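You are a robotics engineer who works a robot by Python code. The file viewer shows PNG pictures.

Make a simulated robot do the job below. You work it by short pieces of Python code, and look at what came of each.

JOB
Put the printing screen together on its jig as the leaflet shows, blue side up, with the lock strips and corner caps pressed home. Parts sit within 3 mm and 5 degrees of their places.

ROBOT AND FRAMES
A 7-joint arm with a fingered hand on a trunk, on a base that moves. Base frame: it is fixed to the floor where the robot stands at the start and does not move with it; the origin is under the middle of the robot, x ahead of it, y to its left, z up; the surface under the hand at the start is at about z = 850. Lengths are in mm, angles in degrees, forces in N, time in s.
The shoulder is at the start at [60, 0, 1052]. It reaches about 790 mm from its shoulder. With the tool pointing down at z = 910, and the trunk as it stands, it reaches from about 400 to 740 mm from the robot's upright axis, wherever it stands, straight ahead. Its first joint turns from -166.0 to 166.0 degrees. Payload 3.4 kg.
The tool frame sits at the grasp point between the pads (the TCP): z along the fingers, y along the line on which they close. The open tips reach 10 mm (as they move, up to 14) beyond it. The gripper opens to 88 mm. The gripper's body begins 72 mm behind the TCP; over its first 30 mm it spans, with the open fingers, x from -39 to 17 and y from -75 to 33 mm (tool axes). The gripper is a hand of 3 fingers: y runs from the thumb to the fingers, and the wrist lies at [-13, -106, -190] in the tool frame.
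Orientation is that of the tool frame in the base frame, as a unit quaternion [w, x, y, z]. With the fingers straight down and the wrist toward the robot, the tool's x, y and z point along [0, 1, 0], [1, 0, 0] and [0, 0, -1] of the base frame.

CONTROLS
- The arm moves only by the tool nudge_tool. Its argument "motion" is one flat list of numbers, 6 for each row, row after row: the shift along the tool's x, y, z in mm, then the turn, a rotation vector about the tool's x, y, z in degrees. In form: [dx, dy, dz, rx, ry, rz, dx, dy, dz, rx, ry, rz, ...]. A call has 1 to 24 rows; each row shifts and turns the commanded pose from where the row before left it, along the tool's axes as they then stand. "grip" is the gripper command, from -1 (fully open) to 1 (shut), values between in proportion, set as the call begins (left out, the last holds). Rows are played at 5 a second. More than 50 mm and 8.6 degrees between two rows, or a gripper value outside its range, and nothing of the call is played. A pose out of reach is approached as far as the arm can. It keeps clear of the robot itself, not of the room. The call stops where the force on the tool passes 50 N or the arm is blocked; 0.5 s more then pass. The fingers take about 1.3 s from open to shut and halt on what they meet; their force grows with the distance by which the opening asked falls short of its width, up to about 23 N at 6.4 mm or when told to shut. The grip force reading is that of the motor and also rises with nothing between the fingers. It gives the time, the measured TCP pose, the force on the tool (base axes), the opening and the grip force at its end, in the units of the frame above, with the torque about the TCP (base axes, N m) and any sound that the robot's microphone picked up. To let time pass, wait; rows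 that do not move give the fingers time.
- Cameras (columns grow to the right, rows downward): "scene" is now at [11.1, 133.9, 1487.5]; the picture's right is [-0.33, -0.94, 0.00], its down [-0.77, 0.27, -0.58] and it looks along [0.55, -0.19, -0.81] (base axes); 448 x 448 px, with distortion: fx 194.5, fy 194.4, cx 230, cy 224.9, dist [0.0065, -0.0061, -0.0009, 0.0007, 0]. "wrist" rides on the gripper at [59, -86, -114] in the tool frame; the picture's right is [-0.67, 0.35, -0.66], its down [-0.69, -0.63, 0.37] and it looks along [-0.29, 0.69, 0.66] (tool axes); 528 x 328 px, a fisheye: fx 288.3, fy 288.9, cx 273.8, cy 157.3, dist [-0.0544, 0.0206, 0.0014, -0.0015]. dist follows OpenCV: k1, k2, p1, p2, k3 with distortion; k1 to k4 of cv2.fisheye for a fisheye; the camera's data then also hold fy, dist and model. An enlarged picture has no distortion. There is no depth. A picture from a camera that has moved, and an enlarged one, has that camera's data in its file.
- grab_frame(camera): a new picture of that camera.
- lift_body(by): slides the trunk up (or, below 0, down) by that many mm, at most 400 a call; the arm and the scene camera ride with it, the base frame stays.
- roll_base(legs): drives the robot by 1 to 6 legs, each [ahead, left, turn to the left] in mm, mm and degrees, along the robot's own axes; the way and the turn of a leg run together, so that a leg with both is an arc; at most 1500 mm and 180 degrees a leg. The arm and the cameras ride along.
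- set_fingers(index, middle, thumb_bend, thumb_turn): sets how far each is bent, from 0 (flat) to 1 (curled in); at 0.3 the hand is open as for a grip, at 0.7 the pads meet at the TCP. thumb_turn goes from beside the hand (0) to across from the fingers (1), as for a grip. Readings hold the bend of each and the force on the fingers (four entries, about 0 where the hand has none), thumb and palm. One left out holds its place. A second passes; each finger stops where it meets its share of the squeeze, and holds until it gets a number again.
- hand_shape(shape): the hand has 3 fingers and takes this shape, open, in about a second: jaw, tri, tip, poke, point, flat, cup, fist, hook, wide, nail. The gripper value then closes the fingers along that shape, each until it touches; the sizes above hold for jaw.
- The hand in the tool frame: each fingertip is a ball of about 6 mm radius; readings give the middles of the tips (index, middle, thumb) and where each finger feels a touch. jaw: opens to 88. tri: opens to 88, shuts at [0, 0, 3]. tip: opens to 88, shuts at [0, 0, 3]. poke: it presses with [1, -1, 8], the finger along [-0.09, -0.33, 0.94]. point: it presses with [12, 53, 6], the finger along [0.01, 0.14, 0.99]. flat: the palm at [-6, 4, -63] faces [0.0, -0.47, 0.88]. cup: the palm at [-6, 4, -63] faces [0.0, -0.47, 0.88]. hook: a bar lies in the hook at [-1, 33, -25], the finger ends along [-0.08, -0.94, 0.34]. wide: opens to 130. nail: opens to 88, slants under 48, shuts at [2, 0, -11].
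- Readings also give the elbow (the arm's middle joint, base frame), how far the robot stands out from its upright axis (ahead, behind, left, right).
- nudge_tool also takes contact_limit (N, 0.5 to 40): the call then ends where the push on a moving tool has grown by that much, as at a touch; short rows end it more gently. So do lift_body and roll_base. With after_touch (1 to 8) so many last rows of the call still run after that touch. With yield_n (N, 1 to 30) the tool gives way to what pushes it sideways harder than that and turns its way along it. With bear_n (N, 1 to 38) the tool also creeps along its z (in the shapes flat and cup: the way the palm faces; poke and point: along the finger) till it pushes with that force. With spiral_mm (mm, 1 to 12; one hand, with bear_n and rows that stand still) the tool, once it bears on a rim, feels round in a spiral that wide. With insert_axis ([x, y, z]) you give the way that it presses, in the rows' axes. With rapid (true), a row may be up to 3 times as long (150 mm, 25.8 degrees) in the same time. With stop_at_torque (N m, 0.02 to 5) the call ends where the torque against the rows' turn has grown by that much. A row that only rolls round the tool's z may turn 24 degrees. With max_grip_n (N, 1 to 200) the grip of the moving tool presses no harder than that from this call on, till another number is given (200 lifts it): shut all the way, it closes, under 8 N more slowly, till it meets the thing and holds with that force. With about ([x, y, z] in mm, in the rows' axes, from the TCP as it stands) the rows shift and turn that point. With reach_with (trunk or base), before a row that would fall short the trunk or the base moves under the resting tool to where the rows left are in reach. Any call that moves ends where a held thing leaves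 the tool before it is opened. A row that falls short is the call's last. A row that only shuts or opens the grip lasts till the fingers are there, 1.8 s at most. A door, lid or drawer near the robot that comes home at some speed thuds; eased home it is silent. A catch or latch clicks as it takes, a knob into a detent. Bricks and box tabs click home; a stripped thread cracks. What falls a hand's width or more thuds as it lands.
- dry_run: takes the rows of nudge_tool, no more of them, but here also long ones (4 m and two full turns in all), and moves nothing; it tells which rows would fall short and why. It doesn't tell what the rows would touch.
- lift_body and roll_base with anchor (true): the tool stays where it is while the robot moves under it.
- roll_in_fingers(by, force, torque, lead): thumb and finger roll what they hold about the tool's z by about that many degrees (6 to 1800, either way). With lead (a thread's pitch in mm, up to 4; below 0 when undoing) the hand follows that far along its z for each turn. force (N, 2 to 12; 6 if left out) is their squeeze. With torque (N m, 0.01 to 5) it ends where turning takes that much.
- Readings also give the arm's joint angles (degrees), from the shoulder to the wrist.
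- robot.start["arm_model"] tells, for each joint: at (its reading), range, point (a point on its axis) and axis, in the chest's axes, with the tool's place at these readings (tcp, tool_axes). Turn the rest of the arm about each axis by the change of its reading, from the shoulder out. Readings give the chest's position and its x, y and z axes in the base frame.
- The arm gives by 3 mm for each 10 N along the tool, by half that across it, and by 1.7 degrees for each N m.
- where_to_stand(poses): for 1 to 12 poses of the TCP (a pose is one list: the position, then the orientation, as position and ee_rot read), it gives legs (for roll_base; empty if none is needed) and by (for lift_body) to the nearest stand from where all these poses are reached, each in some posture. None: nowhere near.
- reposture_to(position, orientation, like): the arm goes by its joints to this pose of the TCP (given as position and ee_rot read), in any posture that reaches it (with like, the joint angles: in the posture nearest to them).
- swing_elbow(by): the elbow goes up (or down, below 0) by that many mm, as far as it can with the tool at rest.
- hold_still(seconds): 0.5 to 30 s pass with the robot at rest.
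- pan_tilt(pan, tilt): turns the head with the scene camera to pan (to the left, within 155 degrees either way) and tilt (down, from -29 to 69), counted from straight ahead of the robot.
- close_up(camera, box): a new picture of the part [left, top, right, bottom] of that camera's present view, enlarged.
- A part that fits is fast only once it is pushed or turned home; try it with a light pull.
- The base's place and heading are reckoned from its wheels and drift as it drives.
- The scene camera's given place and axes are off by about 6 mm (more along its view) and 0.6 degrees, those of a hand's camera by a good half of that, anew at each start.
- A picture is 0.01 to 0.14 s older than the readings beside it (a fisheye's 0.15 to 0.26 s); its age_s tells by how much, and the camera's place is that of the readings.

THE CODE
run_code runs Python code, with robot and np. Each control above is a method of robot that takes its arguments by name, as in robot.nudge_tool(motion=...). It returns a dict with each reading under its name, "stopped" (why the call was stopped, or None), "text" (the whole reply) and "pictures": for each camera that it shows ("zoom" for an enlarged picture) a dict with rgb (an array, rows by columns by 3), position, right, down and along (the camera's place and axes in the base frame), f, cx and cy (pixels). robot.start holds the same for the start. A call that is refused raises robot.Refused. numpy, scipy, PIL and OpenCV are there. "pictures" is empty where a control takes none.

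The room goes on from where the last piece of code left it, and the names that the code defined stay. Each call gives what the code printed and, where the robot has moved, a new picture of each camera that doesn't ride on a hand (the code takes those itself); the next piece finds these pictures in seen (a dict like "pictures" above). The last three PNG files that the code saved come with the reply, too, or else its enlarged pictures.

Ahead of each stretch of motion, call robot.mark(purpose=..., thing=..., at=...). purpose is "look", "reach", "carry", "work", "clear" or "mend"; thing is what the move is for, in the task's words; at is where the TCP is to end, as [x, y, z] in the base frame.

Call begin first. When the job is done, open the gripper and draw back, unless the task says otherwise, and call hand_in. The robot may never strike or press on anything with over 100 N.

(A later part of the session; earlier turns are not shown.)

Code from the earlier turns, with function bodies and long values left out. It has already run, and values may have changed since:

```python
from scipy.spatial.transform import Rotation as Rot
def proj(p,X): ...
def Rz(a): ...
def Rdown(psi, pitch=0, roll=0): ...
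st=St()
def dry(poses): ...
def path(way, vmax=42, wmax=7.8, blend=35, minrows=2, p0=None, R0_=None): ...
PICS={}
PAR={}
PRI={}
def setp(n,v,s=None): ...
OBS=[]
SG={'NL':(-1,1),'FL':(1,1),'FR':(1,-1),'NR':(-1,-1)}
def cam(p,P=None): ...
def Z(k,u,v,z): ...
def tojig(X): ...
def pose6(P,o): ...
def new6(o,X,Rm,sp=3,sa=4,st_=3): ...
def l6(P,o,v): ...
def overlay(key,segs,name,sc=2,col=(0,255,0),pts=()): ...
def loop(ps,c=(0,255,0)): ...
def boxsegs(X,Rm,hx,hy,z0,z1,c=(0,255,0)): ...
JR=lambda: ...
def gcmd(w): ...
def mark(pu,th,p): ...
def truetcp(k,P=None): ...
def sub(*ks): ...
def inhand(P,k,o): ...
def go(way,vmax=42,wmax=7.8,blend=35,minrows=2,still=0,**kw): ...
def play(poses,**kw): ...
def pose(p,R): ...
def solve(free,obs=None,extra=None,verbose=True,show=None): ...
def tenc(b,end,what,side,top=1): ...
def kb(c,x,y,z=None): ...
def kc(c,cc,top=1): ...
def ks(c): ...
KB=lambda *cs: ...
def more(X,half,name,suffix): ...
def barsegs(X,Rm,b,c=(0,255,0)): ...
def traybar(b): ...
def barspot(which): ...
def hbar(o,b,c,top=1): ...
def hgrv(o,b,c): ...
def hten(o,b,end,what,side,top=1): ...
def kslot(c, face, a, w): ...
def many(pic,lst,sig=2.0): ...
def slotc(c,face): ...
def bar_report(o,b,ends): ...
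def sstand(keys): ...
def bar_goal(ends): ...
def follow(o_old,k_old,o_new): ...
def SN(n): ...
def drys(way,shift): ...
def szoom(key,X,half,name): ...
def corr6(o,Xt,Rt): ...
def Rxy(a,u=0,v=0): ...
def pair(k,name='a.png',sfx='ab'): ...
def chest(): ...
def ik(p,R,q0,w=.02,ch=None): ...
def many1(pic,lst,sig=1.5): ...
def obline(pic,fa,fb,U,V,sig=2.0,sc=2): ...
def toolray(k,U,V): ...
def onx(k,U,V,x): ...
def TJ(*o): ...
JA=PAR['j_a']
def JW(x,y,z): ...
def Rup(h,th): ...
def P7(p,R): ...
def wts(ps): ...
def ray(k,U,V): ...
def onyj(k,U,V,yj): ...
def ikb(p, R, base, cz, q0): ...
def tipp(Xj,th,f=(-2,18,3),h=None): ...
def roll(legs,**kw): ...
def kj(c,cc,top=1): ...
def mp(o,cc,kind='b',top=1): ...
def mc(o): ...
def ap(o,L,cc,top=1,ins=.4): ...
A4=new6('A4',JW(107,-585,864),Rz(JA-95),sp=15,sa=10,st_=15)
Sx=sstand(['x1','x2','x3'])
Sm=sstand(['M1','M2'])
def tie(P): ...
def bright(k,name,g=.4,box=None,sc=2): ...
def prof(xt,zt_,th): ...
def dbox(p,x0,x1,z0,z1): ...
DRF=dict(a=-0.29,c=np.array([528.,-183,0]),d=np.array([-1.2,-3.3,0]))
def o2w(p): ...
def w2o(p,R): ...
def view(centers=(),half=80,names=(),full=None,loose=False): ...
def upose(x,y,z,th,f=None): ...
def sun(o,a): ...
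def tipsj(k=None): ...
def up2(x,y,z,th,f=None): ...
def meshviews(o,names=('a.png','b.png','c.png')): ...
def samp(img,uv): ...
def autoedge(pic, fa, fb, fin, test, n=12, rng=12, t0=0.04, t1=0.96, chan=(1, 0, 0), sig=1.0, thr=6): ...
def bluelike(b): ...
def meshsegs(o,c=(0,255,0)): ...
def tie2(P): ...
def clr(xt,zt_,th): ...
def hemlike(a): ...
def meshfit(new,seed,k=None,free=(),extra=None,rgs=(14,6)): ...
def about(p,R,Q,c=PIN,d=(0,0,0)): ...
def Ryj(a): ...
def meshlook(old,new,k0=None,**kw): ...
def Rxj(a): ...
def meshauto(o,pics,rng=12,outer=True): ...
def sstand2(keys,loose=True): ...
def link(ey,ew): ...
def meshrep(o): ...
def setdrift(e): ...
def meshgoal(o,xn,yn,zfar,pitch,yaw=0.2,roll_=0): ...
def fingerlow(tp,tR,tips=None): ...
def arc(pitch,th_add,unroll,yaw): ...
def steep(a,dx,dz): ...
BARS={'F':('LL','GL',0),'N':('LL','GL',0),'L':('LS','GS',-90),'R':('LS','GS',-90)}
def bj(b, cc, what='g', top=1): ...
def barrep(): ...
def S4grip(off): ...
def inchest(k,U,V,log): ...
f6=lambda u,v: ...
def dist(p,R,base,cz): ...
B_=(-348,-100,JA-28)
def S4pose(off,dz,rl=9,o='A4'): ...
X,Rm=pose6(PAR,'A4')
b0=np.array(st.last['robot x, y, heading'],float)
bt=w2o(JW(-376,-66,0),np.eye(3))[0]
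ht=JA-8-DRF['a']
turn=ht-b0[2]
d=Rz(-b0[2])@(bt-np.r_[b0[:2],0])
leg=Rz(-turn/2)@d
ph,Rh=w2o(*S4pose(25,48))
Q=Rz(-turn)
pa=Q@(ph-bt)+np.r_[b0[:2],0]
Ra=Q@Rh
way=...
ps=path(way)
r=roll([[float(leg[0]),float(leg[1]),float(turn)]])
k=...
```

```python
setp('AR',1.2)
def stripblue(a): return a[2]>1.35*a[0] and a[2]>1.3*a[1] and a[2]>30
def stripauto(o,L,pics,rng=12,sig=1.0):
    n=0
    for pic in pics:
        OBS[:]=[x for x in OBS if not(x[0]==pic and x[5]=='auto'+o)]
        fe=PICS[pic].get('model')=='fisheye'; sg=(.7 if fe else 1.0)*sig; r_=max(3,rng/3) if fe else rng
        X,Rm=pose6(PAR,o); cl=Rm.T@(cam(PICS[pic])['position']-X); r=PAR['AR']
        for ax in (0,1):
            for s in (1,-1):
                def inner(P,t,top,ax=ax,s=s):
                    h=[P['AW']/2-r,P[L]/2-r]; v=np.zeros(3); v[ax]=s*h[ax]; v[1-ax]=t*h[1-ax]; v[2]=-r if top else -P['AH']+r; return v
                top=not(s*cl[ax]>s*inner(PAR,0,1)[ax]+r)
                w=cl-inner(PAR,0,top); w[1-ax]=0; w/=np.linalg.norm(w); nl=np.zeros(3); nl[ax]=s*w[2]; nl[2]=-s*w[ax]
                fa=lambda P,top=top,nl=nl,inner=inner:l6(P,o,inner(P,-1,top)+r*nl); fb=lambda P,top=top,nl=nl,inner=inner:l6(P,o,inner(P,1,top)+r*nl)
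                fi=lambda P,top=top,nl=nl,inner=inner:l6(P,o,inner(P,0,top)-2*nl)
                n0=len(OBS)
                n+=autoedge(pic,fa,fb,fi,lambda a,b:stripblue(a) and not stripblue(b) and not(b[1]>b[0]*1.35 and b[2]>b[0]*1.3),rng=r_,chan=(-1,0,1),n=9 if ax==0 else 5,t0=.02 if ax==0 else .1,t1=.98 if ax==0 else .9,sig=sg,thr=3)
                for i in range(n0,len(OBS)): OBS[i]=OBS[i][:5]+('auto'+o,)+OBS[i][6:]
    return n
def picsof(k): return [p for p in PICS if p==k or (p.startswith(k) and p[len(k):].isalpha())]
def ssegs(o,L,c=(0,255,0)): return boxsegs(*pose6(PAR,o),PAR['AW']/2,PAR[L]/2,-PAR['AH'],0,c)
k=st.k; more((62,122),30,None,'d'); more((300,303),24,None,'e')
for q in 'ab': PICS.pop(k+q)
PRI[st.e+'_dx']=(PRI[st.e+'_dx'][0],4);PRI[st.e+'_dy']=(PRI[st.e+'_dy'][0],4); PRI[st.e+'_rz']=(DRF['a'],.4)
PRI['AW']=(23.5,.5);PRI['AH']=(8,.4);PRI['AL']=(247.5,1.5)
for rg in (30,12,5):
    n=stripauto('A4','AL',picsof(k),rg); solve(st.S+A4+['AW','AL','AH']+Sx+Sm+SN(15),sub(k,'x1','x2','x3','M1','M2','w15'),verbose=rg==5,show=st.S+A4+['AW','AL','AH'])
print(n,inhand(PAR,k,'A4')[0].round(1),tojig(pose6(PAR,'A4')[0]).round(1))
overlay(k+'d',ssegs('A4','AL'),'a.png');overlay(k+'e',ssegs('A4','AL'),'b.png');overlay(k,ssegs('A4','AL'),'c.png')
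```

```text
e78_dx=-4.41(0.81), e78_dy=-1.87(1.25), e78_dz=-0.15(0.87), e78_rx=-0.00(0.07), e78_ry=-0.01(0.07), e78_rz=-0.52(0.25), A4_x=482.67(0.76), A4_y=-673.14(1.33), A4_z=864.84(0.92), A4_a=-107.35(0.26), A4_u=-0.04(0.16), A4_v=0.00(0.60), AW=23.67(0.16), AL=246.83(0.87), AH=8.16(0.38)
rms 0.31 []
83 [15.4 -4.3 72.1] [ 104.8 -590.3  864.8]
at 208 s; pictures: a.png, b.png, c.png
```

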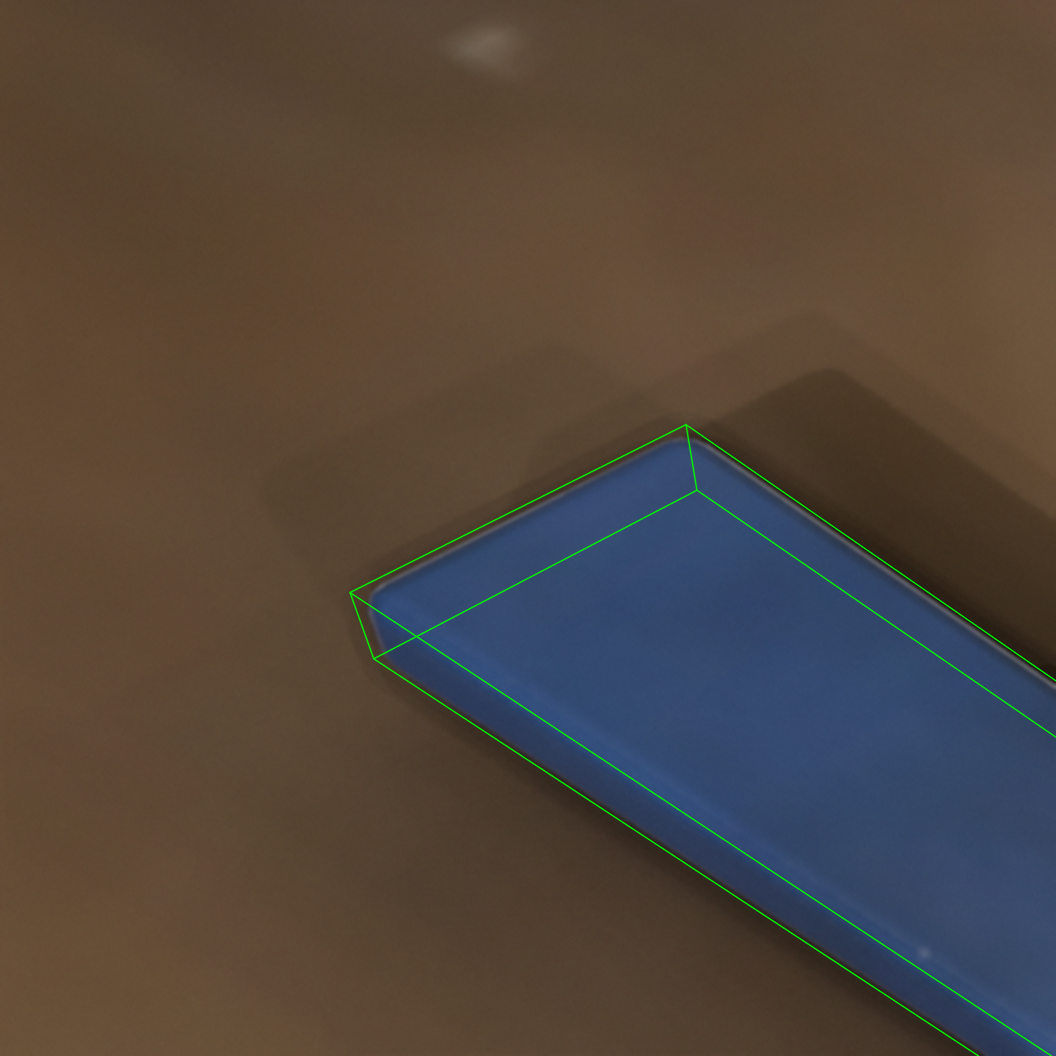

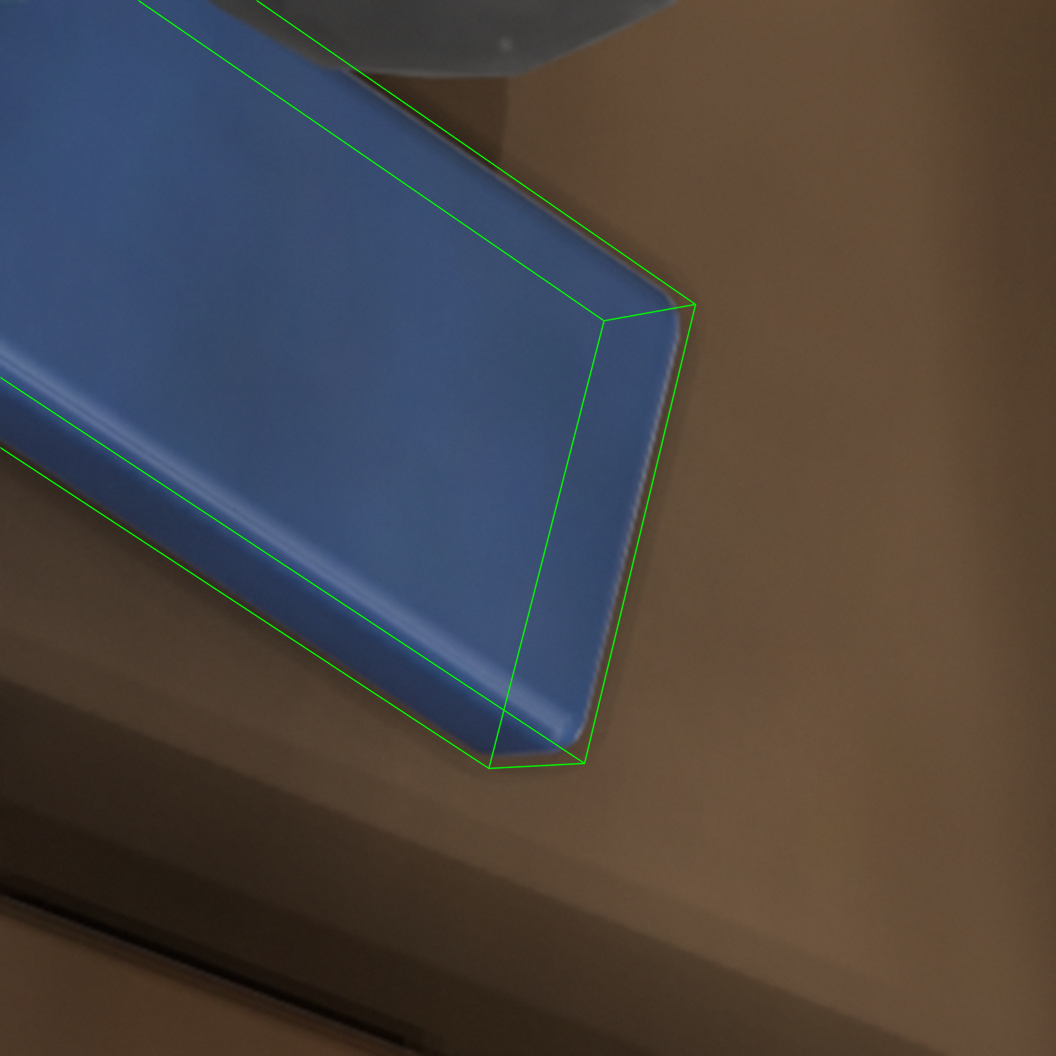

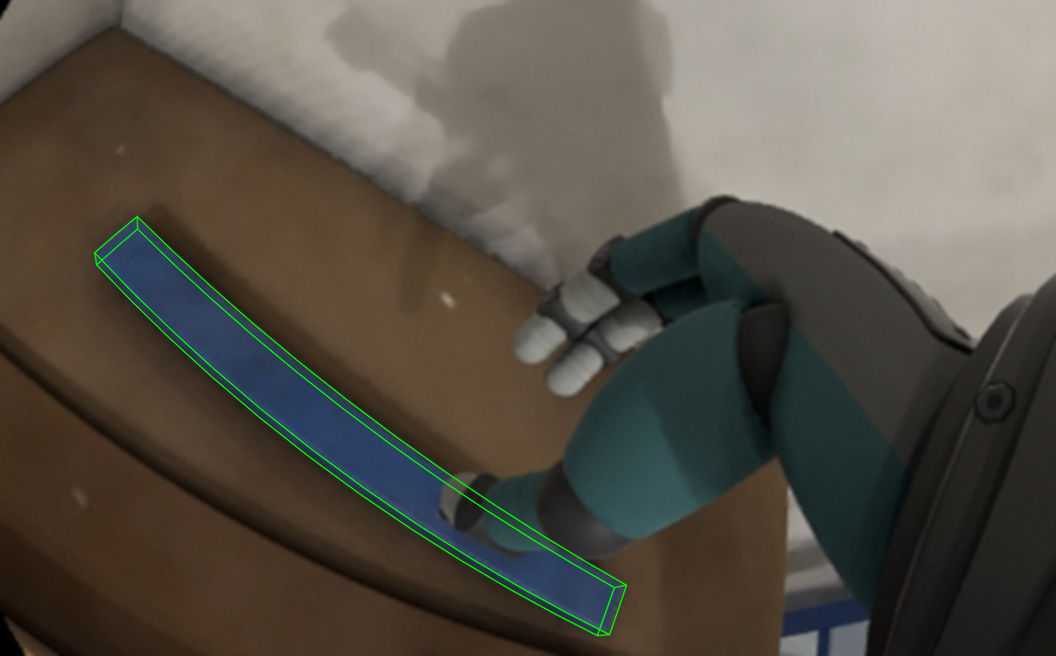

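```python
def tcpgoal(pw,Rw):
    tp,tR=truetcp(st.k); return st.cp+(np.array(pw)-tp),(Rw@tR.T)@st.cR
GP=np.array([-1,-0.7,3])
def S4pose(off,dz,rl=9,o='A4'):
    X,Rm=pose6(PAR,o); R=Rdown(PAR[o+'_a']); Q=Rot.from_rotvec(R[:,1]*rl,degrees=True).as_matrix()
    if (Q@R@[0,0,-1])@R[:,0]>0: Q=Q.T
    R=Q@R; return X+Rm@[0,-off,0]+[0,0,dz]-R@GP,R
szoom('z1',JW(0,120,890),48,'b.png'); szoom('z2',JW(10,-130,890),44,'c.png')
p,R=tcpgoal(*S4pose(20,-3.6))
ps=path([(p+[0,0,18],R),(p,R)],vmax=22); assert dry(ps).startswith('every')
mark('reach','long lock strip',p); st.e0=st.cp-st.p
r=play(ps+[ps[-1]]); print(r['joint angles'])
def stripviews(o,L,half=(32,30),full='a.png',loose=False):
    k=view([l6(PAR,o,[0,PAR[L]/2-8,-2]),l6(PAR,o,[0,-PAR[L]/2+8,-2])],half=list(half),full=full,loose=loose); more((240,205),60,None,'c'); return k
k=stripviews('A4','AL')
for rg in (25,10,5):
    n=stripauto('A4','AL',picsof(k),rg); solve(st.S,sub(k),verbose=rg==5)
def gripinfo(o):
    tp,tR=truetcp(st.k); X,Rm=pose6(PAR,o); print('tips in part frame',[(Rm.T@(tp+tR@np.array(f)-X)).round(1).tolist() for f in st.last['fingertips']])
gripinfo('A4')
```

```text
t 209.4 stop: None | p [ 469.8 -664.5  866.2] yaw -107.0 tz [ 8.4 -2.6] | F [0.5, -1.1, -0.3] T [-0.01, 0.03, 0.0] w 40.4 g 0.1 | cmd-meas [-4.6 -3.6  1. ]
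    ["joints allow a turn about the tool's z of: [10.0, -90.0]"]
[40.7, 58.5, 6.6, 45.1, -38.5, 51.9, 73.0]
view w79
e79_dx=-5.00(0.12), e79_dy=-2.98(0.05), e79_dz=-0.45(0.04)
rms 0.19 []
tips in part frame [[26.2, -12.4, -1.7], [27.0, -26.9, -3.5], [-26.0, -17.5, -1.2]]
at 209 s; pictures: scene, b.png, c.png, a.png
```

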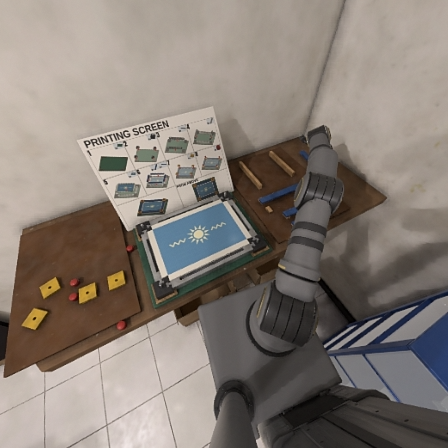

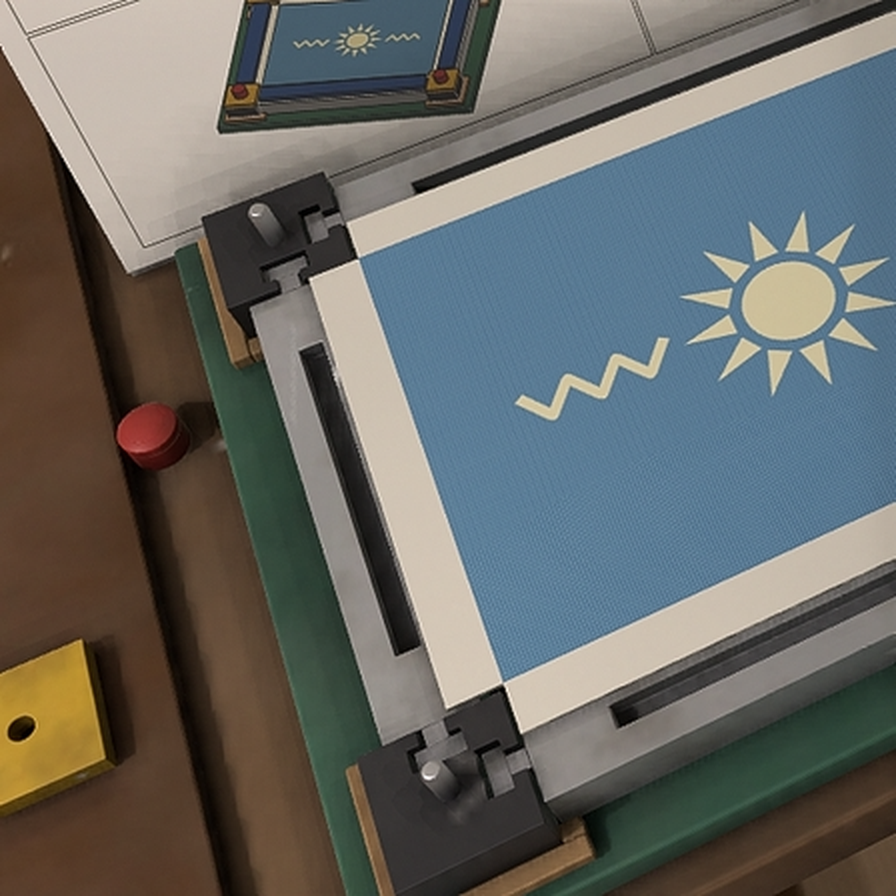

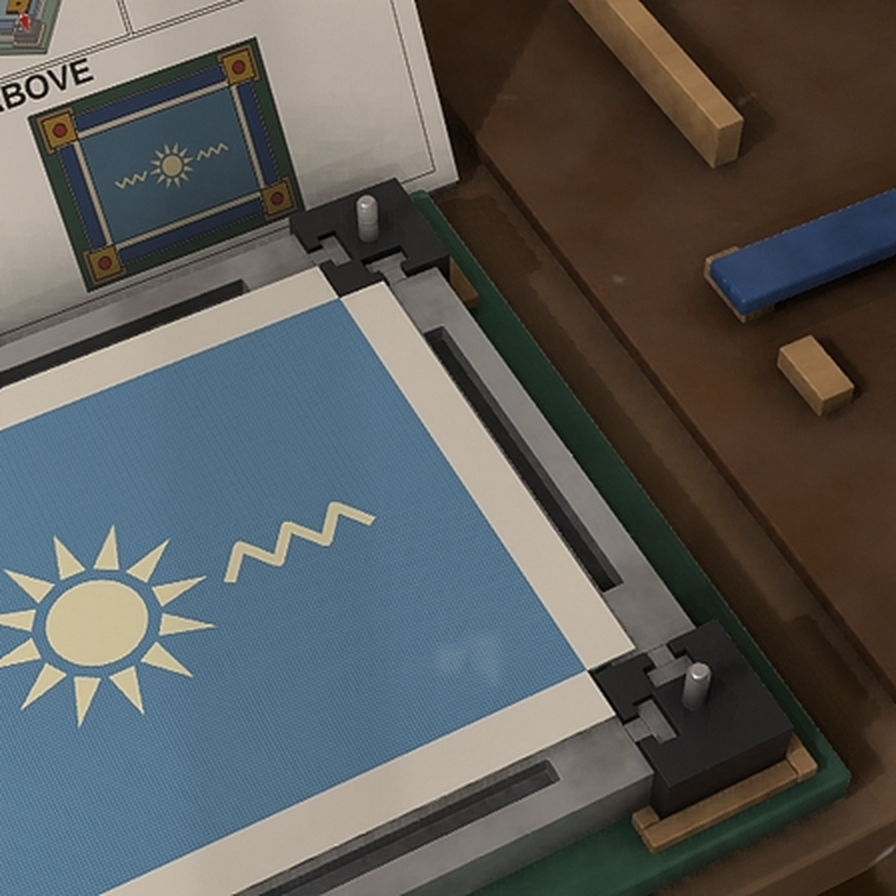

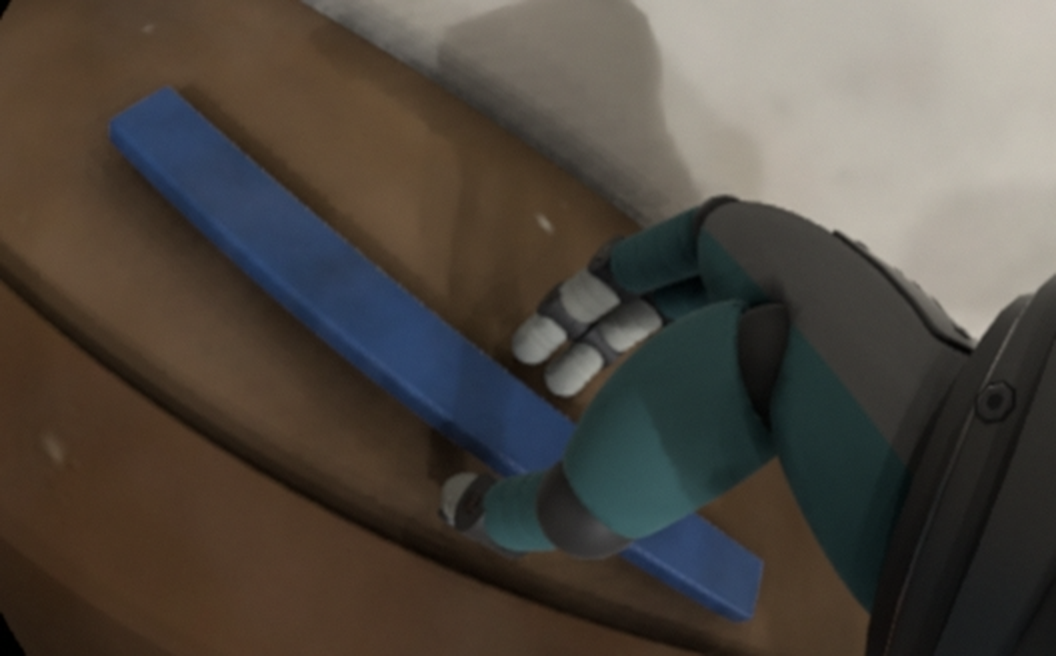

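```python
p=st.cp+[0,0,-1.4]
r=play([(p,st.cR)]); 
r=play([(p,st.cR)],grip=1,max_grip_n=12); print(r['fingertips'],r['finger forces'])
def stripfit(o,L,k=None,rgs=(25,10,5),stand_=True,extra=None,more_=(),obs=None):
    k=k or st.k; M=[o+'_'+n for n in 'xyzauv']
    for rg in rgs:
        n=stripauto(o,L,picsof(k),rg); solve((st.S if stand_ else [])+M+list(more_),sub(k) if obs is None else sub(k)+obs,extra=extra,verbose=rg==rgs[-1],show=st.S[:3]+M)
    print(n,'in hand',inhand(PAR,k,o)[0].round(1))
k=stripviews('A4','AL'); new6('h41',*pose6(PAR,'A4'),sp=1.5,sa=2,st_=2); stripfit('h41','AL'); gripinfo('h41')
```

```text
t 209.9 stop: None | p [ 468.9 -665.8  864.9] yaw -107.0 tz [ 8.4 -2.6] | F [0.0, 0.2, -0.3] T [0.03, 0.01, -0.01] w 40.4 g 0.1 | cmd-meas [-3.7 -2.3  0.9]
    ["joints allow a turn about the tool's z of: [10.0, -90.0]"]
t 211.5 stop: None | p [ 468.9 -665.7  864.8] yaw -107.0 tz [ 8.4 -2.6] | F [0.2, -0.1, -0.9] T [-0.02, 0.04, -0.05] w 20.3 g 12.0 | cmd-meas [-3.7 -2.4  1. ]
    ['mean force: [-0.01, -0.11, -0.14]', 'touch: [[5.3, 10.6, 3.0], [-10.0, 11.2, 3.3], [1.2, -12.3, 1.8]]', "joints allow a turn about the tool's z of: [10.0, -90.0]"]
[[4.6, 13.1, 3.0], [-9.8, 14.7, 2.7], [1.2, -17.2, 2.0]] [6.1, 3.9, 0.0, 0.1, 10.1, 0.0]
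view w80
e80_dx=-4.84(1.16), e80_dy=-2.47(1.18), e80_dz=-0.93(1.16), h41_x=481.92(1.15), h41_y=-672.23(1.17), h41_z=865.65(1.16), h41_a=-107.38(0.12), h41_u=-0.02(0.13), h41_v=0.39(0.23)
rms 0.28 []
77 in hand [17.8 -1.7  0.8]
tips in part frame [[14.8, -12.7, -4.1], [16.4, -27.0, -6.0], [-15.5, -16.2, -3.9]]
at 211 s; pictures: scene, a.png
```

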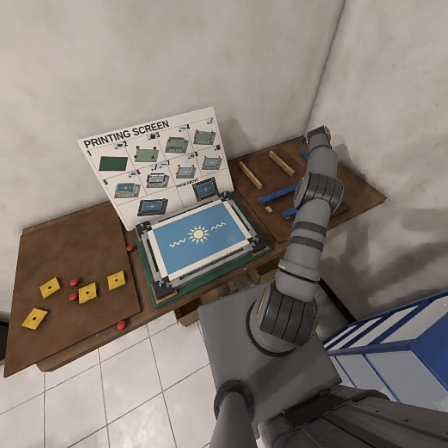

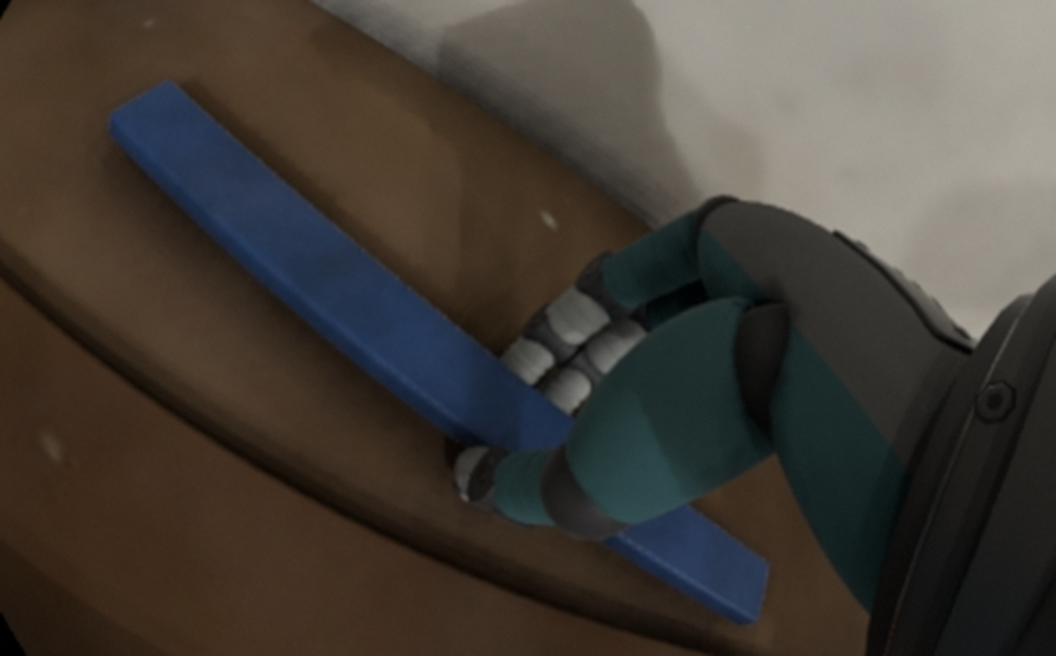

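```python
Sz,ez=sstand2(['z1','z2'])
many('z1',[(kj('FL','FL'),(201,216)),(kj('FL','FR'),(323,172)),(ks('FL'),(257,211)),(kj('NL','FL'),(356,755)),(kj('NL','FR'),(501,686)),(ks('NL'),(430,770)),(mp('m13','FL'),(359,260)),(mp('m13','NL'),(503,683)),(bj('F','FL'),(411,184)),(bj('L','FL'),(299,351)),(bj('L','FR'),(322,343)),(bj('L','NL'),(396,656)),(bj('L','NR'),(420,647)),(bj('N','FL'),(610,706)),(bj('N','NL'),(619,728))])
many('z2',[(kj('FR','FL'),(290,217)),(kj('FR','FR'),(397,178)),(kj('FR','NR'),(449,253)),(ks('FR'),(367,202)),(kj('NR','FR'),(717,619)),(kj('NR','NR'),(794,728)),(kj('NR','FL'),(593,672)),(ks('NR'),(701,670)),(mp('m13','FR'),(338,299)),(mp('m13','NR'),(585,670)),(bj('F','FR'),(241,280)),(bj('R','FR'),(441,326)),(bj('R','FL'),(423,333)),(bj('R','NR'),(623,583)),(bj('R','NL'),(603,591)),(bj('N','FR'),(548,759)),(bj('N','NR'),(561,779))])
solve(Sz,sub('z1','z2')); setdrift(ez); print(DRF)
def held_goal(o,Xt,Rt):
    # fresh absolute command for a held part: uses drift model and in-hand pose
    a,A=inhand(PAR,st.k,o); Rw=Rt@A.T; return w2o(np.array(Xt)-Rw@a,Rw)
def barpose(b,z): return np.array([PAR['b'+b+'_x'],PAR['b'+b+'_y'],z]),Rz(PAR['b'+b+'_a'])
def slerpR(A,B,t): return A@Rot.from_rotvec(Rot.from_matrix(A.T@B).as_rotvec()*t).as_matrix()
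p,R=held_goal('h41',*barpose('F',924))
way=[(st.cp+[0,0,50],st.cR),(w2o(JW(70,-440,950),R)[0],slerpR(st.cR,R,.6)),(w2o(JW(95,-220,955),R)[0],R),(p+[0,0,22],R),(p,R)]
ps=path(way); print(len(ps),dry(ps)); assert len(ps)<=23 and dry(ps).startswith('every')
mark('carry','long lock strip',p+[0,0,-24])
r=play(ps+[ps[-1]]); print(r['joint angles'],r['finger forces'])
def heldviews(old,new,L,half=(32,30),**kw):
    a,A=inhand(PAR,st.k,old); tp,tR=o2w(st.p),Rz(DRF['a'])@st.R; new6(new,tp+tR@a,tR@A,sp=5,sa=3,st_=4); return stripviews(new,L,half,**kw)
k=heldviews('h41','h42','AL',half=(45,40)); pair(k,'b.png')
```

```text
es81_dx=-1.38(0.48), es81_dy=-1.89(0.27), es81_dz=0.32(0.66)
rms 0.43 []
{'a': -0.3414147438894503, 'c': array([500.,   0.,   0.]), 'd': array([-1.4, -1.9,  0. ])}
22 every row is in reach
fingertips at the last pose, as now bent (base frame): [[593.0, -99.0, 918.0], [592.0, -114.0, 915.0], [562.0, -99.0, 917.0]]
t 217.1 stop: None | p [ 580.4 -101.6  920.6] yaw -8.0 tz [2.8 8.5] | F [-0.2, 1.3, -0.6] T [-0.02, 0.01, 0.01] w 18.9 g 12.1 | cmd-meas [-7.4 -3.4  1.4]
    ['touch: [[4.9, 10.7, 2.4], [-8.0, 9.9, 3.7], [-0.2, -13.9, 1.7]]', "joints allow a turn about the tool's z of: [0.0, -160.0]"]
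[52.6, 7.7, 67.7, 119.5, -9.6, 18.4, 15.4] [6.1, 4.4, 0.1, 0.0, 10.6, 0.0]
view w82
at 217 s; pictures: scene, a.png, b.png
```

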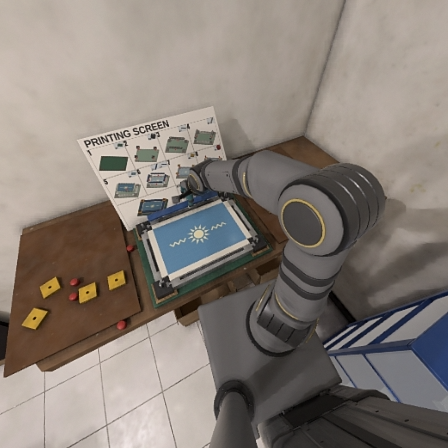

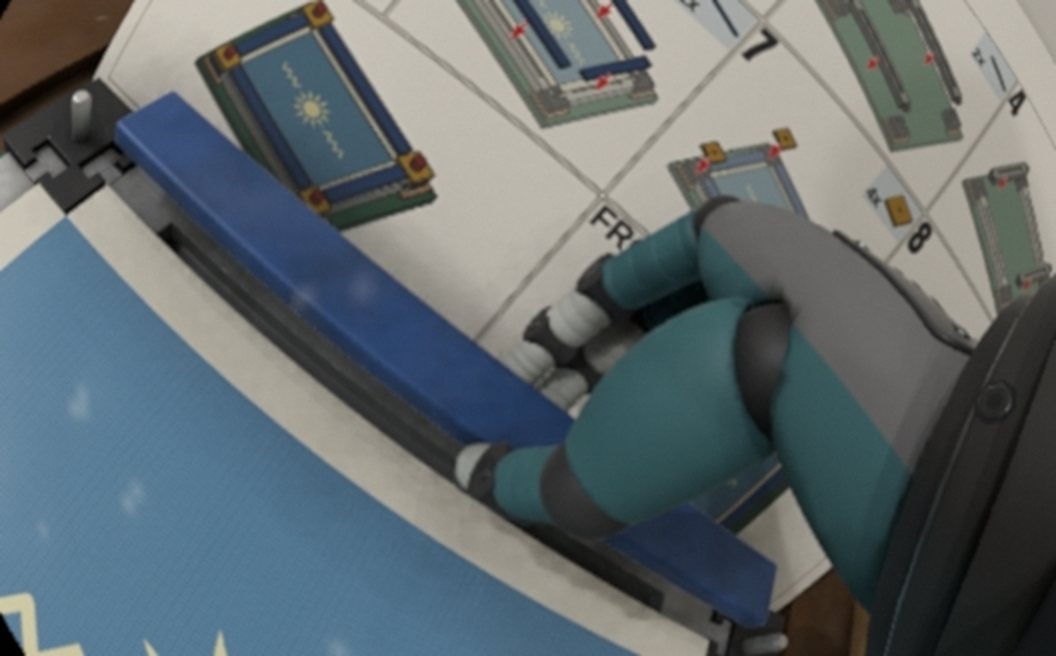

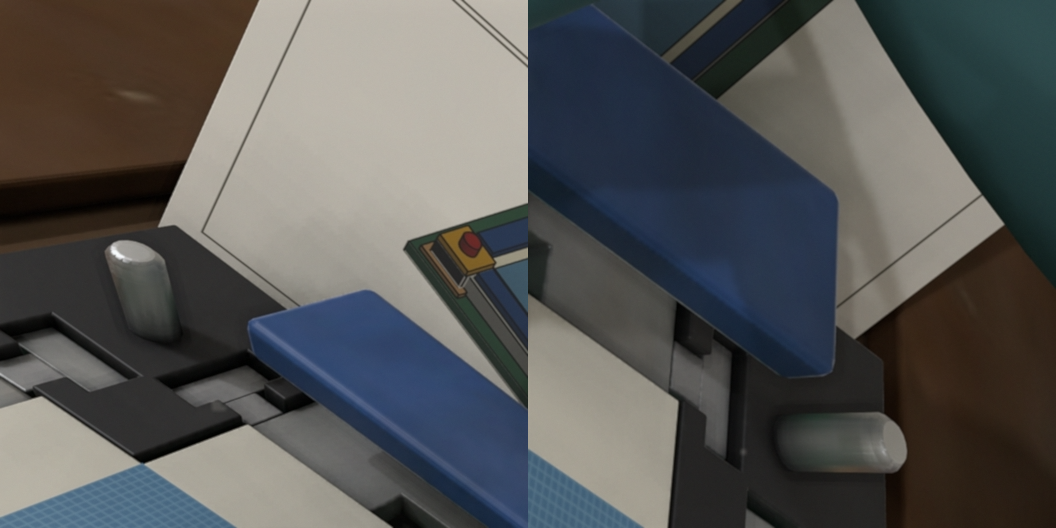

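```python
def greyish(a): return abs(a[0]-a[2])<.13*max(a)+3 and abs(a[0]-a[1])<.1*max(a)+3
def grooveauto(b,pics,rng=6):
    n=0; outer={'F':('FL','FR'),'N':('NL','NR'),'L':('FL','NL'),'R':('FR','NR')}[b]; ends={'F':(('FL','NL'),('FR','NR')),'L':(('FL','FR'),('NL','NR'))}['F' if b in 'FN' else 'L']
    for pic in pics:
        if PICS[pic].get('model')=='fisheye': continue
        OBS[:]=[x for x in OBS if not(x[0]==pic and x[5]=='autog'+b)]; n0=len(OBS)
        test=lambda a,c:greyish(a) and a[0]>55 and c[0]<.72*a[0] and not stripblue(c) and c[2]<c[0]*1.3+3
        n+=autoedge(pic,bj(b,outer[0]),bj(b,outer[1]),bj(b,outer[0],'b'),test,rng=rng,chan=(.33,.33,.33),n=7,t0=.01,t1=.99,sig=1.3,thr=3)
        for e in ends: n+=autoedge(pic,bj(b,e[0]),bj(b,e[1]),bj(b,e[0],'b'),test,rng=rng,chan=(.33,.33,.33),n=3,t0=.2,t1=.8,sig=1.3,thr=3)
        for i in range(n0,len(OBS)): OBS[i]=OBS[i][:5]+('autog'+b,)+OBS[i][6:]
    return n
def gsegs(b,c=(255,255,0)): return loop([bj(b,x)(PAR) for x in ('FL','FR','NR','NL')],c)
def rebase():
    st.cp,st.cR=w2o(*truetcp(st.k))
def framefit(b=None,rgs=(30,12,5)):
    k=st.k; B=['b'+b+'_'+n for n in 'xya'] if b else []
    for n in B: PRI[n]=(PAR[n],.3 if n[-1]!='a' else .1)
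    for rg in rgs:
        n=meshauto('m13',picsof(k),rg,outer=False); m=grooveauto(b,picsof(k)) if b and rg==rgs[-1] else 0
        solve(st.S+(B if m else []),[x for x in sub(k) if x[5] in('auto','autog%s'%b) or not x[5].startswith('auto')],verbose=rg==rgs[-1],show=st.S)
    print('mesh pts',n,'groove pts',m)
def striprep(o,L,b):
    X,Rm=pose6(PAR,o); Xb,Rb=barpose(b,PAR['zj']+PAR['BH']); G=PAR[BARS[b][1]]/2-1.5; out=[]
    for s in (1,-1): out.append(Rb.T@(X+Rm@[0,s*G,-14.4]-Xb)-[0,s*G,0])
    print('rib ends vs groove (across, along, up)',np.round(out,2).tolist(),'dyaw %.2f u %.2f v %.2f'%((PAR[o+'_a']-PAR['b'+b+'_a']+90)%180-90,PAR[o+'_u'],PAR[o+'_v'])); return np.array(out)
k=st.k; more((100,125),35,None,'d'); more((320,295),30,None,'e'); more((30,150),30,None,'f')
for a in 'xy': PRI[st.e+'_d'+a]=(PRI[st.e+'_d'+a][0],2.5)
PRI[st.e+'_rz']=(DRF['a'],.2)
framefit('F'); stripfit('h42','AL',stand_=False,rgs=(40,15,5)); striprep('h42','AL','F'); barrep()
sg=ssegs('h42','AL')+gsegs('F')+meshsegs('m13',(255,0,0))
overlay(k+'d',sg,'a.png');overlay(k+'e',sg,'b.png');overlay(k+'c',sg,'c.png')
```

```text
e82_dx=-2.64(0.53), e82_dy=-2.24(0.71), e82_dz=-0.52(1.09), e82_rx=-0.01(0.07), e82_ry=-0.03(0.07), e82_rz=-0.52(0.03)
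rms 0.15 []
mesh pts 72 groove pts 18
h42_x=579.22(0.07), h42_y=-86.35(0.26), h42_z=920.65(0.07), h42_a=-9.70(0.08), h42_u=-2.44(0.12), h42_v=0.40(0.23)
rms 0.21 []
98 in hand [18.2 -1.   1.6]
rib ends vs groove (across, along, up) [[10.21, 3.88, 12.38], [4.39, 4.15, 20.93]] dyaw -1.67 u -2.44 v 0.40
F [110.12, -0.36] 0.1
N [-110.5, -0.6] 0.08
L [0.21, 150.15] 0.23
R [-0.5, -150.87] 0.2
at 217 s; pictures: a.png, b.png, c.png
```

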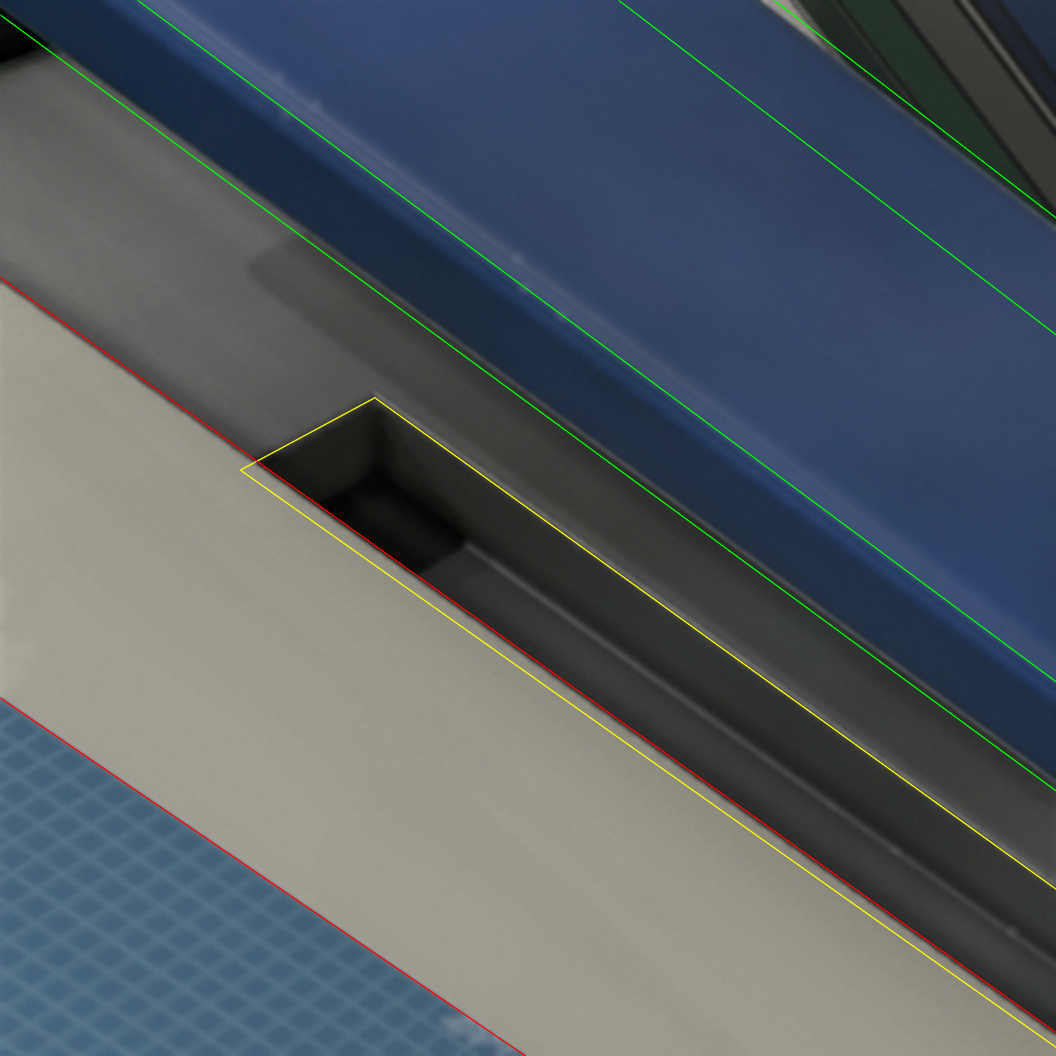

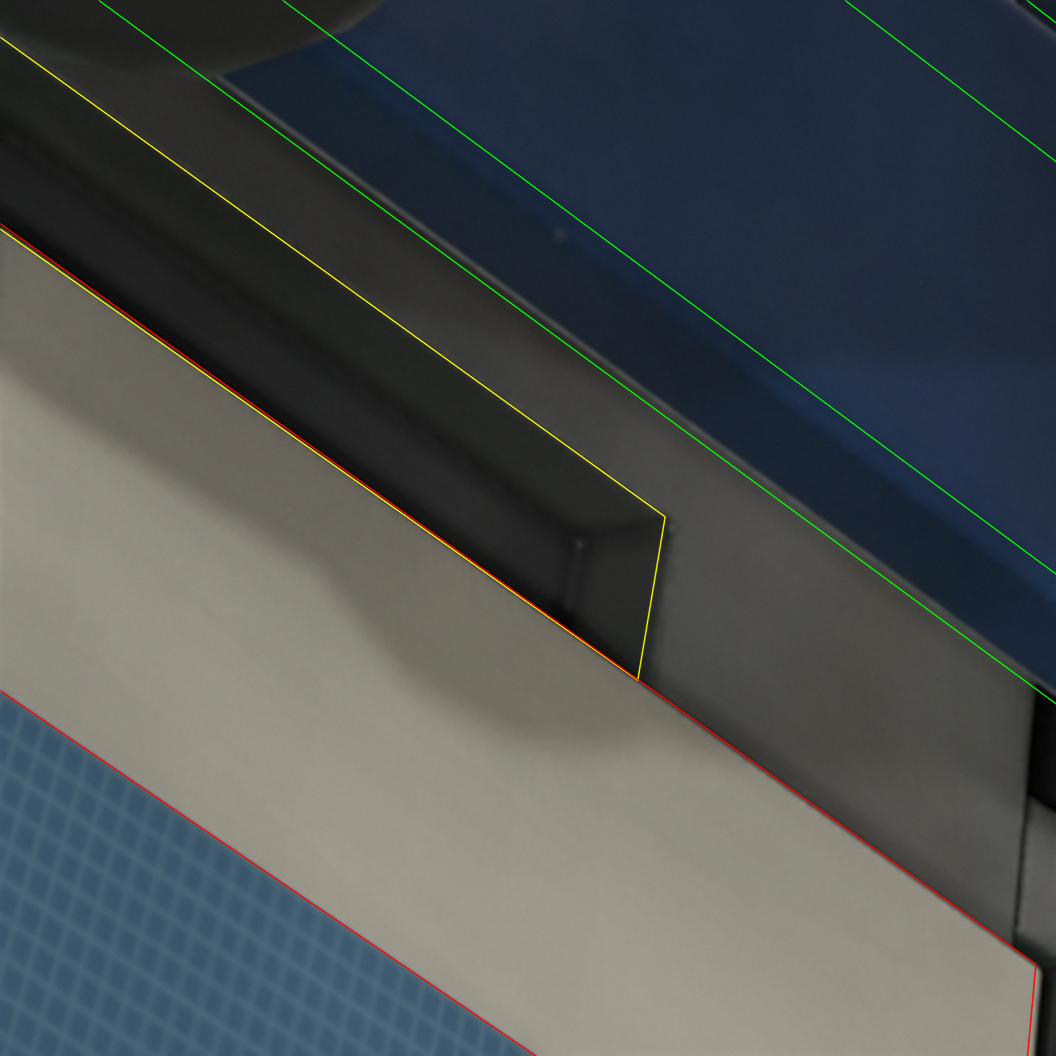

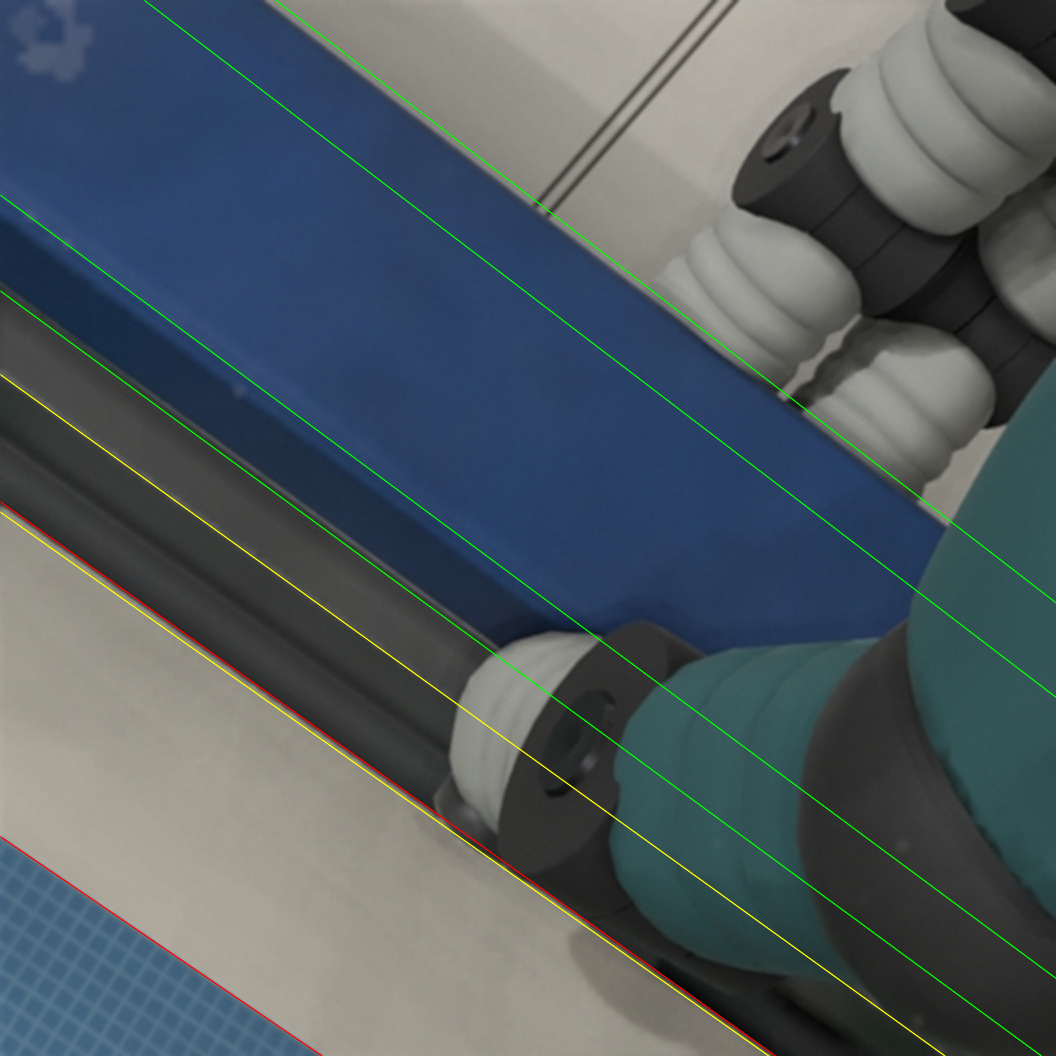

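```python
k=st.k
many1(k+'a',[(ks('FL'),(124,251)),(kj('FL','FL'),(175,225)),(kj('FL','NR'),(141,448))])
many1(k+'b',[(ks('FR'),(896-528,446)),(kj('FR','FR'),(884-528,356))])
many(k+'e',[(bj('F','FR'),(672,524)),(mp('m13','FR','x'),(1042,968))],sig=2.5)
framefit('F',rgs=(6,5)); stripfit('h42','AL',stand_=False,rgs=(15,5)); striprep('h42','AL','F'); barrep()
rebase()
def stripgoal(o,b,h,along=0,across=0,flip=None):
    # h: height of the rib's bottom over the bar top
    X,Rt=barpose(b,PAR['zj']+PAR['BH']+14.4+h); Rm=pose6(PAR,o)[1]
    X=X+Rt@[across,along,0]
    if (Rt[:,1]@Rm[:,1])<0: Rt=Rt@Rz(180)
    return corr6(o,X,Rt)
p,R=stripgoal('h42','F',4.0)
ps=path([(p+[0,0,7],R),(p,R)],vmax=8,wmax=1.5,blend=4); print(len(ps)); assert dry(ps).startswith('every')
mark('carry','long lock strip',p); st.e0=st.cp-st.p
r=play(ps+[ps[-1]])
def placeviews(old,new,L,b,half=(45,40)):
    k=heldviews(old,new,L,half=half)
    ends={'F':('FL','FR'),'N':('NL','NR'),'L':('FL','NL'),'R':('FR','NR')}[b]
    for s_,c in zip('de',ends): more(bj(b,c)(PAR),32,None,s_)
    more(pose6(PAR,'m13')[0]*.5+.5*mp('m13',ends[0])(PAR),45,None,'f')
    return k
k=placeviews('h42','h43','AL','F'); framefit('F'); stripfit('h43','AL',stand_=False); striprep('h43','AL','F'); pair(k,'b.png','ab'); pair(k,'c.png','de')
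```

```text
e82_dx=-2.45(0.05), e82_dy=-2.19(0.20), e82_dz=-1.01(0.07), e82_rx=0.15(0.09), e82_ry=-0.05(0.07), e82_rz=-0.45(0.03)
rms 1.09 [('w82a', '1', [-4.2, -0.9]), ('w82a', '2', [-9.7, 3.9]), ('w82b', '0', [-2.1, -9.7]), ('w82b', '1', [-1.1, -2.6])]
mesh pts 72 groove pts 25
h42_x=579.40(0.07), h42_y=-86.28(0.26), h42_z=920.20(0.07), h42_a=-9.63(0.08), h42_u=-2.30(0.12), h42_v=0.35(0.23)
rms 0.8 [('w82a', '1', [-4.2, -0.9]), ('w82a', '2', [-9.7, 3.9]), ('w82b', '0', [-2.1, -9.7]), ('w82b', '1', [-1.1, -2.6])]
98 in hand [18.2 -1.   1.6]
rib ends vs groove (across, along, up) [[10.32, 3.96, 12.18], [4.83, 4.2, 20.22]] dyaw -1.58 u -2.30 v 0.35
F [110.02, -0.29] 0.06
N [-110.5, -0.6] 0.08
L [0.21, 150.15] 0.23
R [-0.5, -150.87] 0.2
4
t 218.2 stop: None | p [ 571.  -105.7  906.4] yaw -6.4 tz [ 2.7 10.7] | F [-0.5, 0.4, -0.5] T [0.01, 0.01, -0.02] w 18.9 g 11.7 | cmd-meas [ 1.   0.1 -0.3]
    ['touch: [[5.0, 11.2, 2.7], [-8.7, 10.0, 3.8], [-0.6, -12.8, 1.7]]', "joints allow a turn about the tool's z of: [10.0, -190.0]"]
view w83
e83_dx=-2.11(0.05), e83_dy=-3.74(0.16), e83_dz=1.43(0.08), e83_rx=0.03(0.07), e83_ry=-0.01(0.07), e83_rz=-0.58(0.04)
rms 0.14 []
mesh pts 64 groove pts 0
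h43_x=570.37(0.05), h43_y=-91.02(0.22), h43_z=909.42(0.05), h43_a=-8.10(0.07), h43_u=-0.45(0.10), h43_v=0.21(0.21)
rms 0.23 []
103 in hand [18.4 -1.   1.8]
rib ends vs groove (across, along, up) [[-0.59, -1.42, 4.62], [-0.72, -1.41, 6.2]] dyaw -0.04 u -0.45 v 0.21
at 218 s; pictures: scene, a.png, b.png, c.png
```

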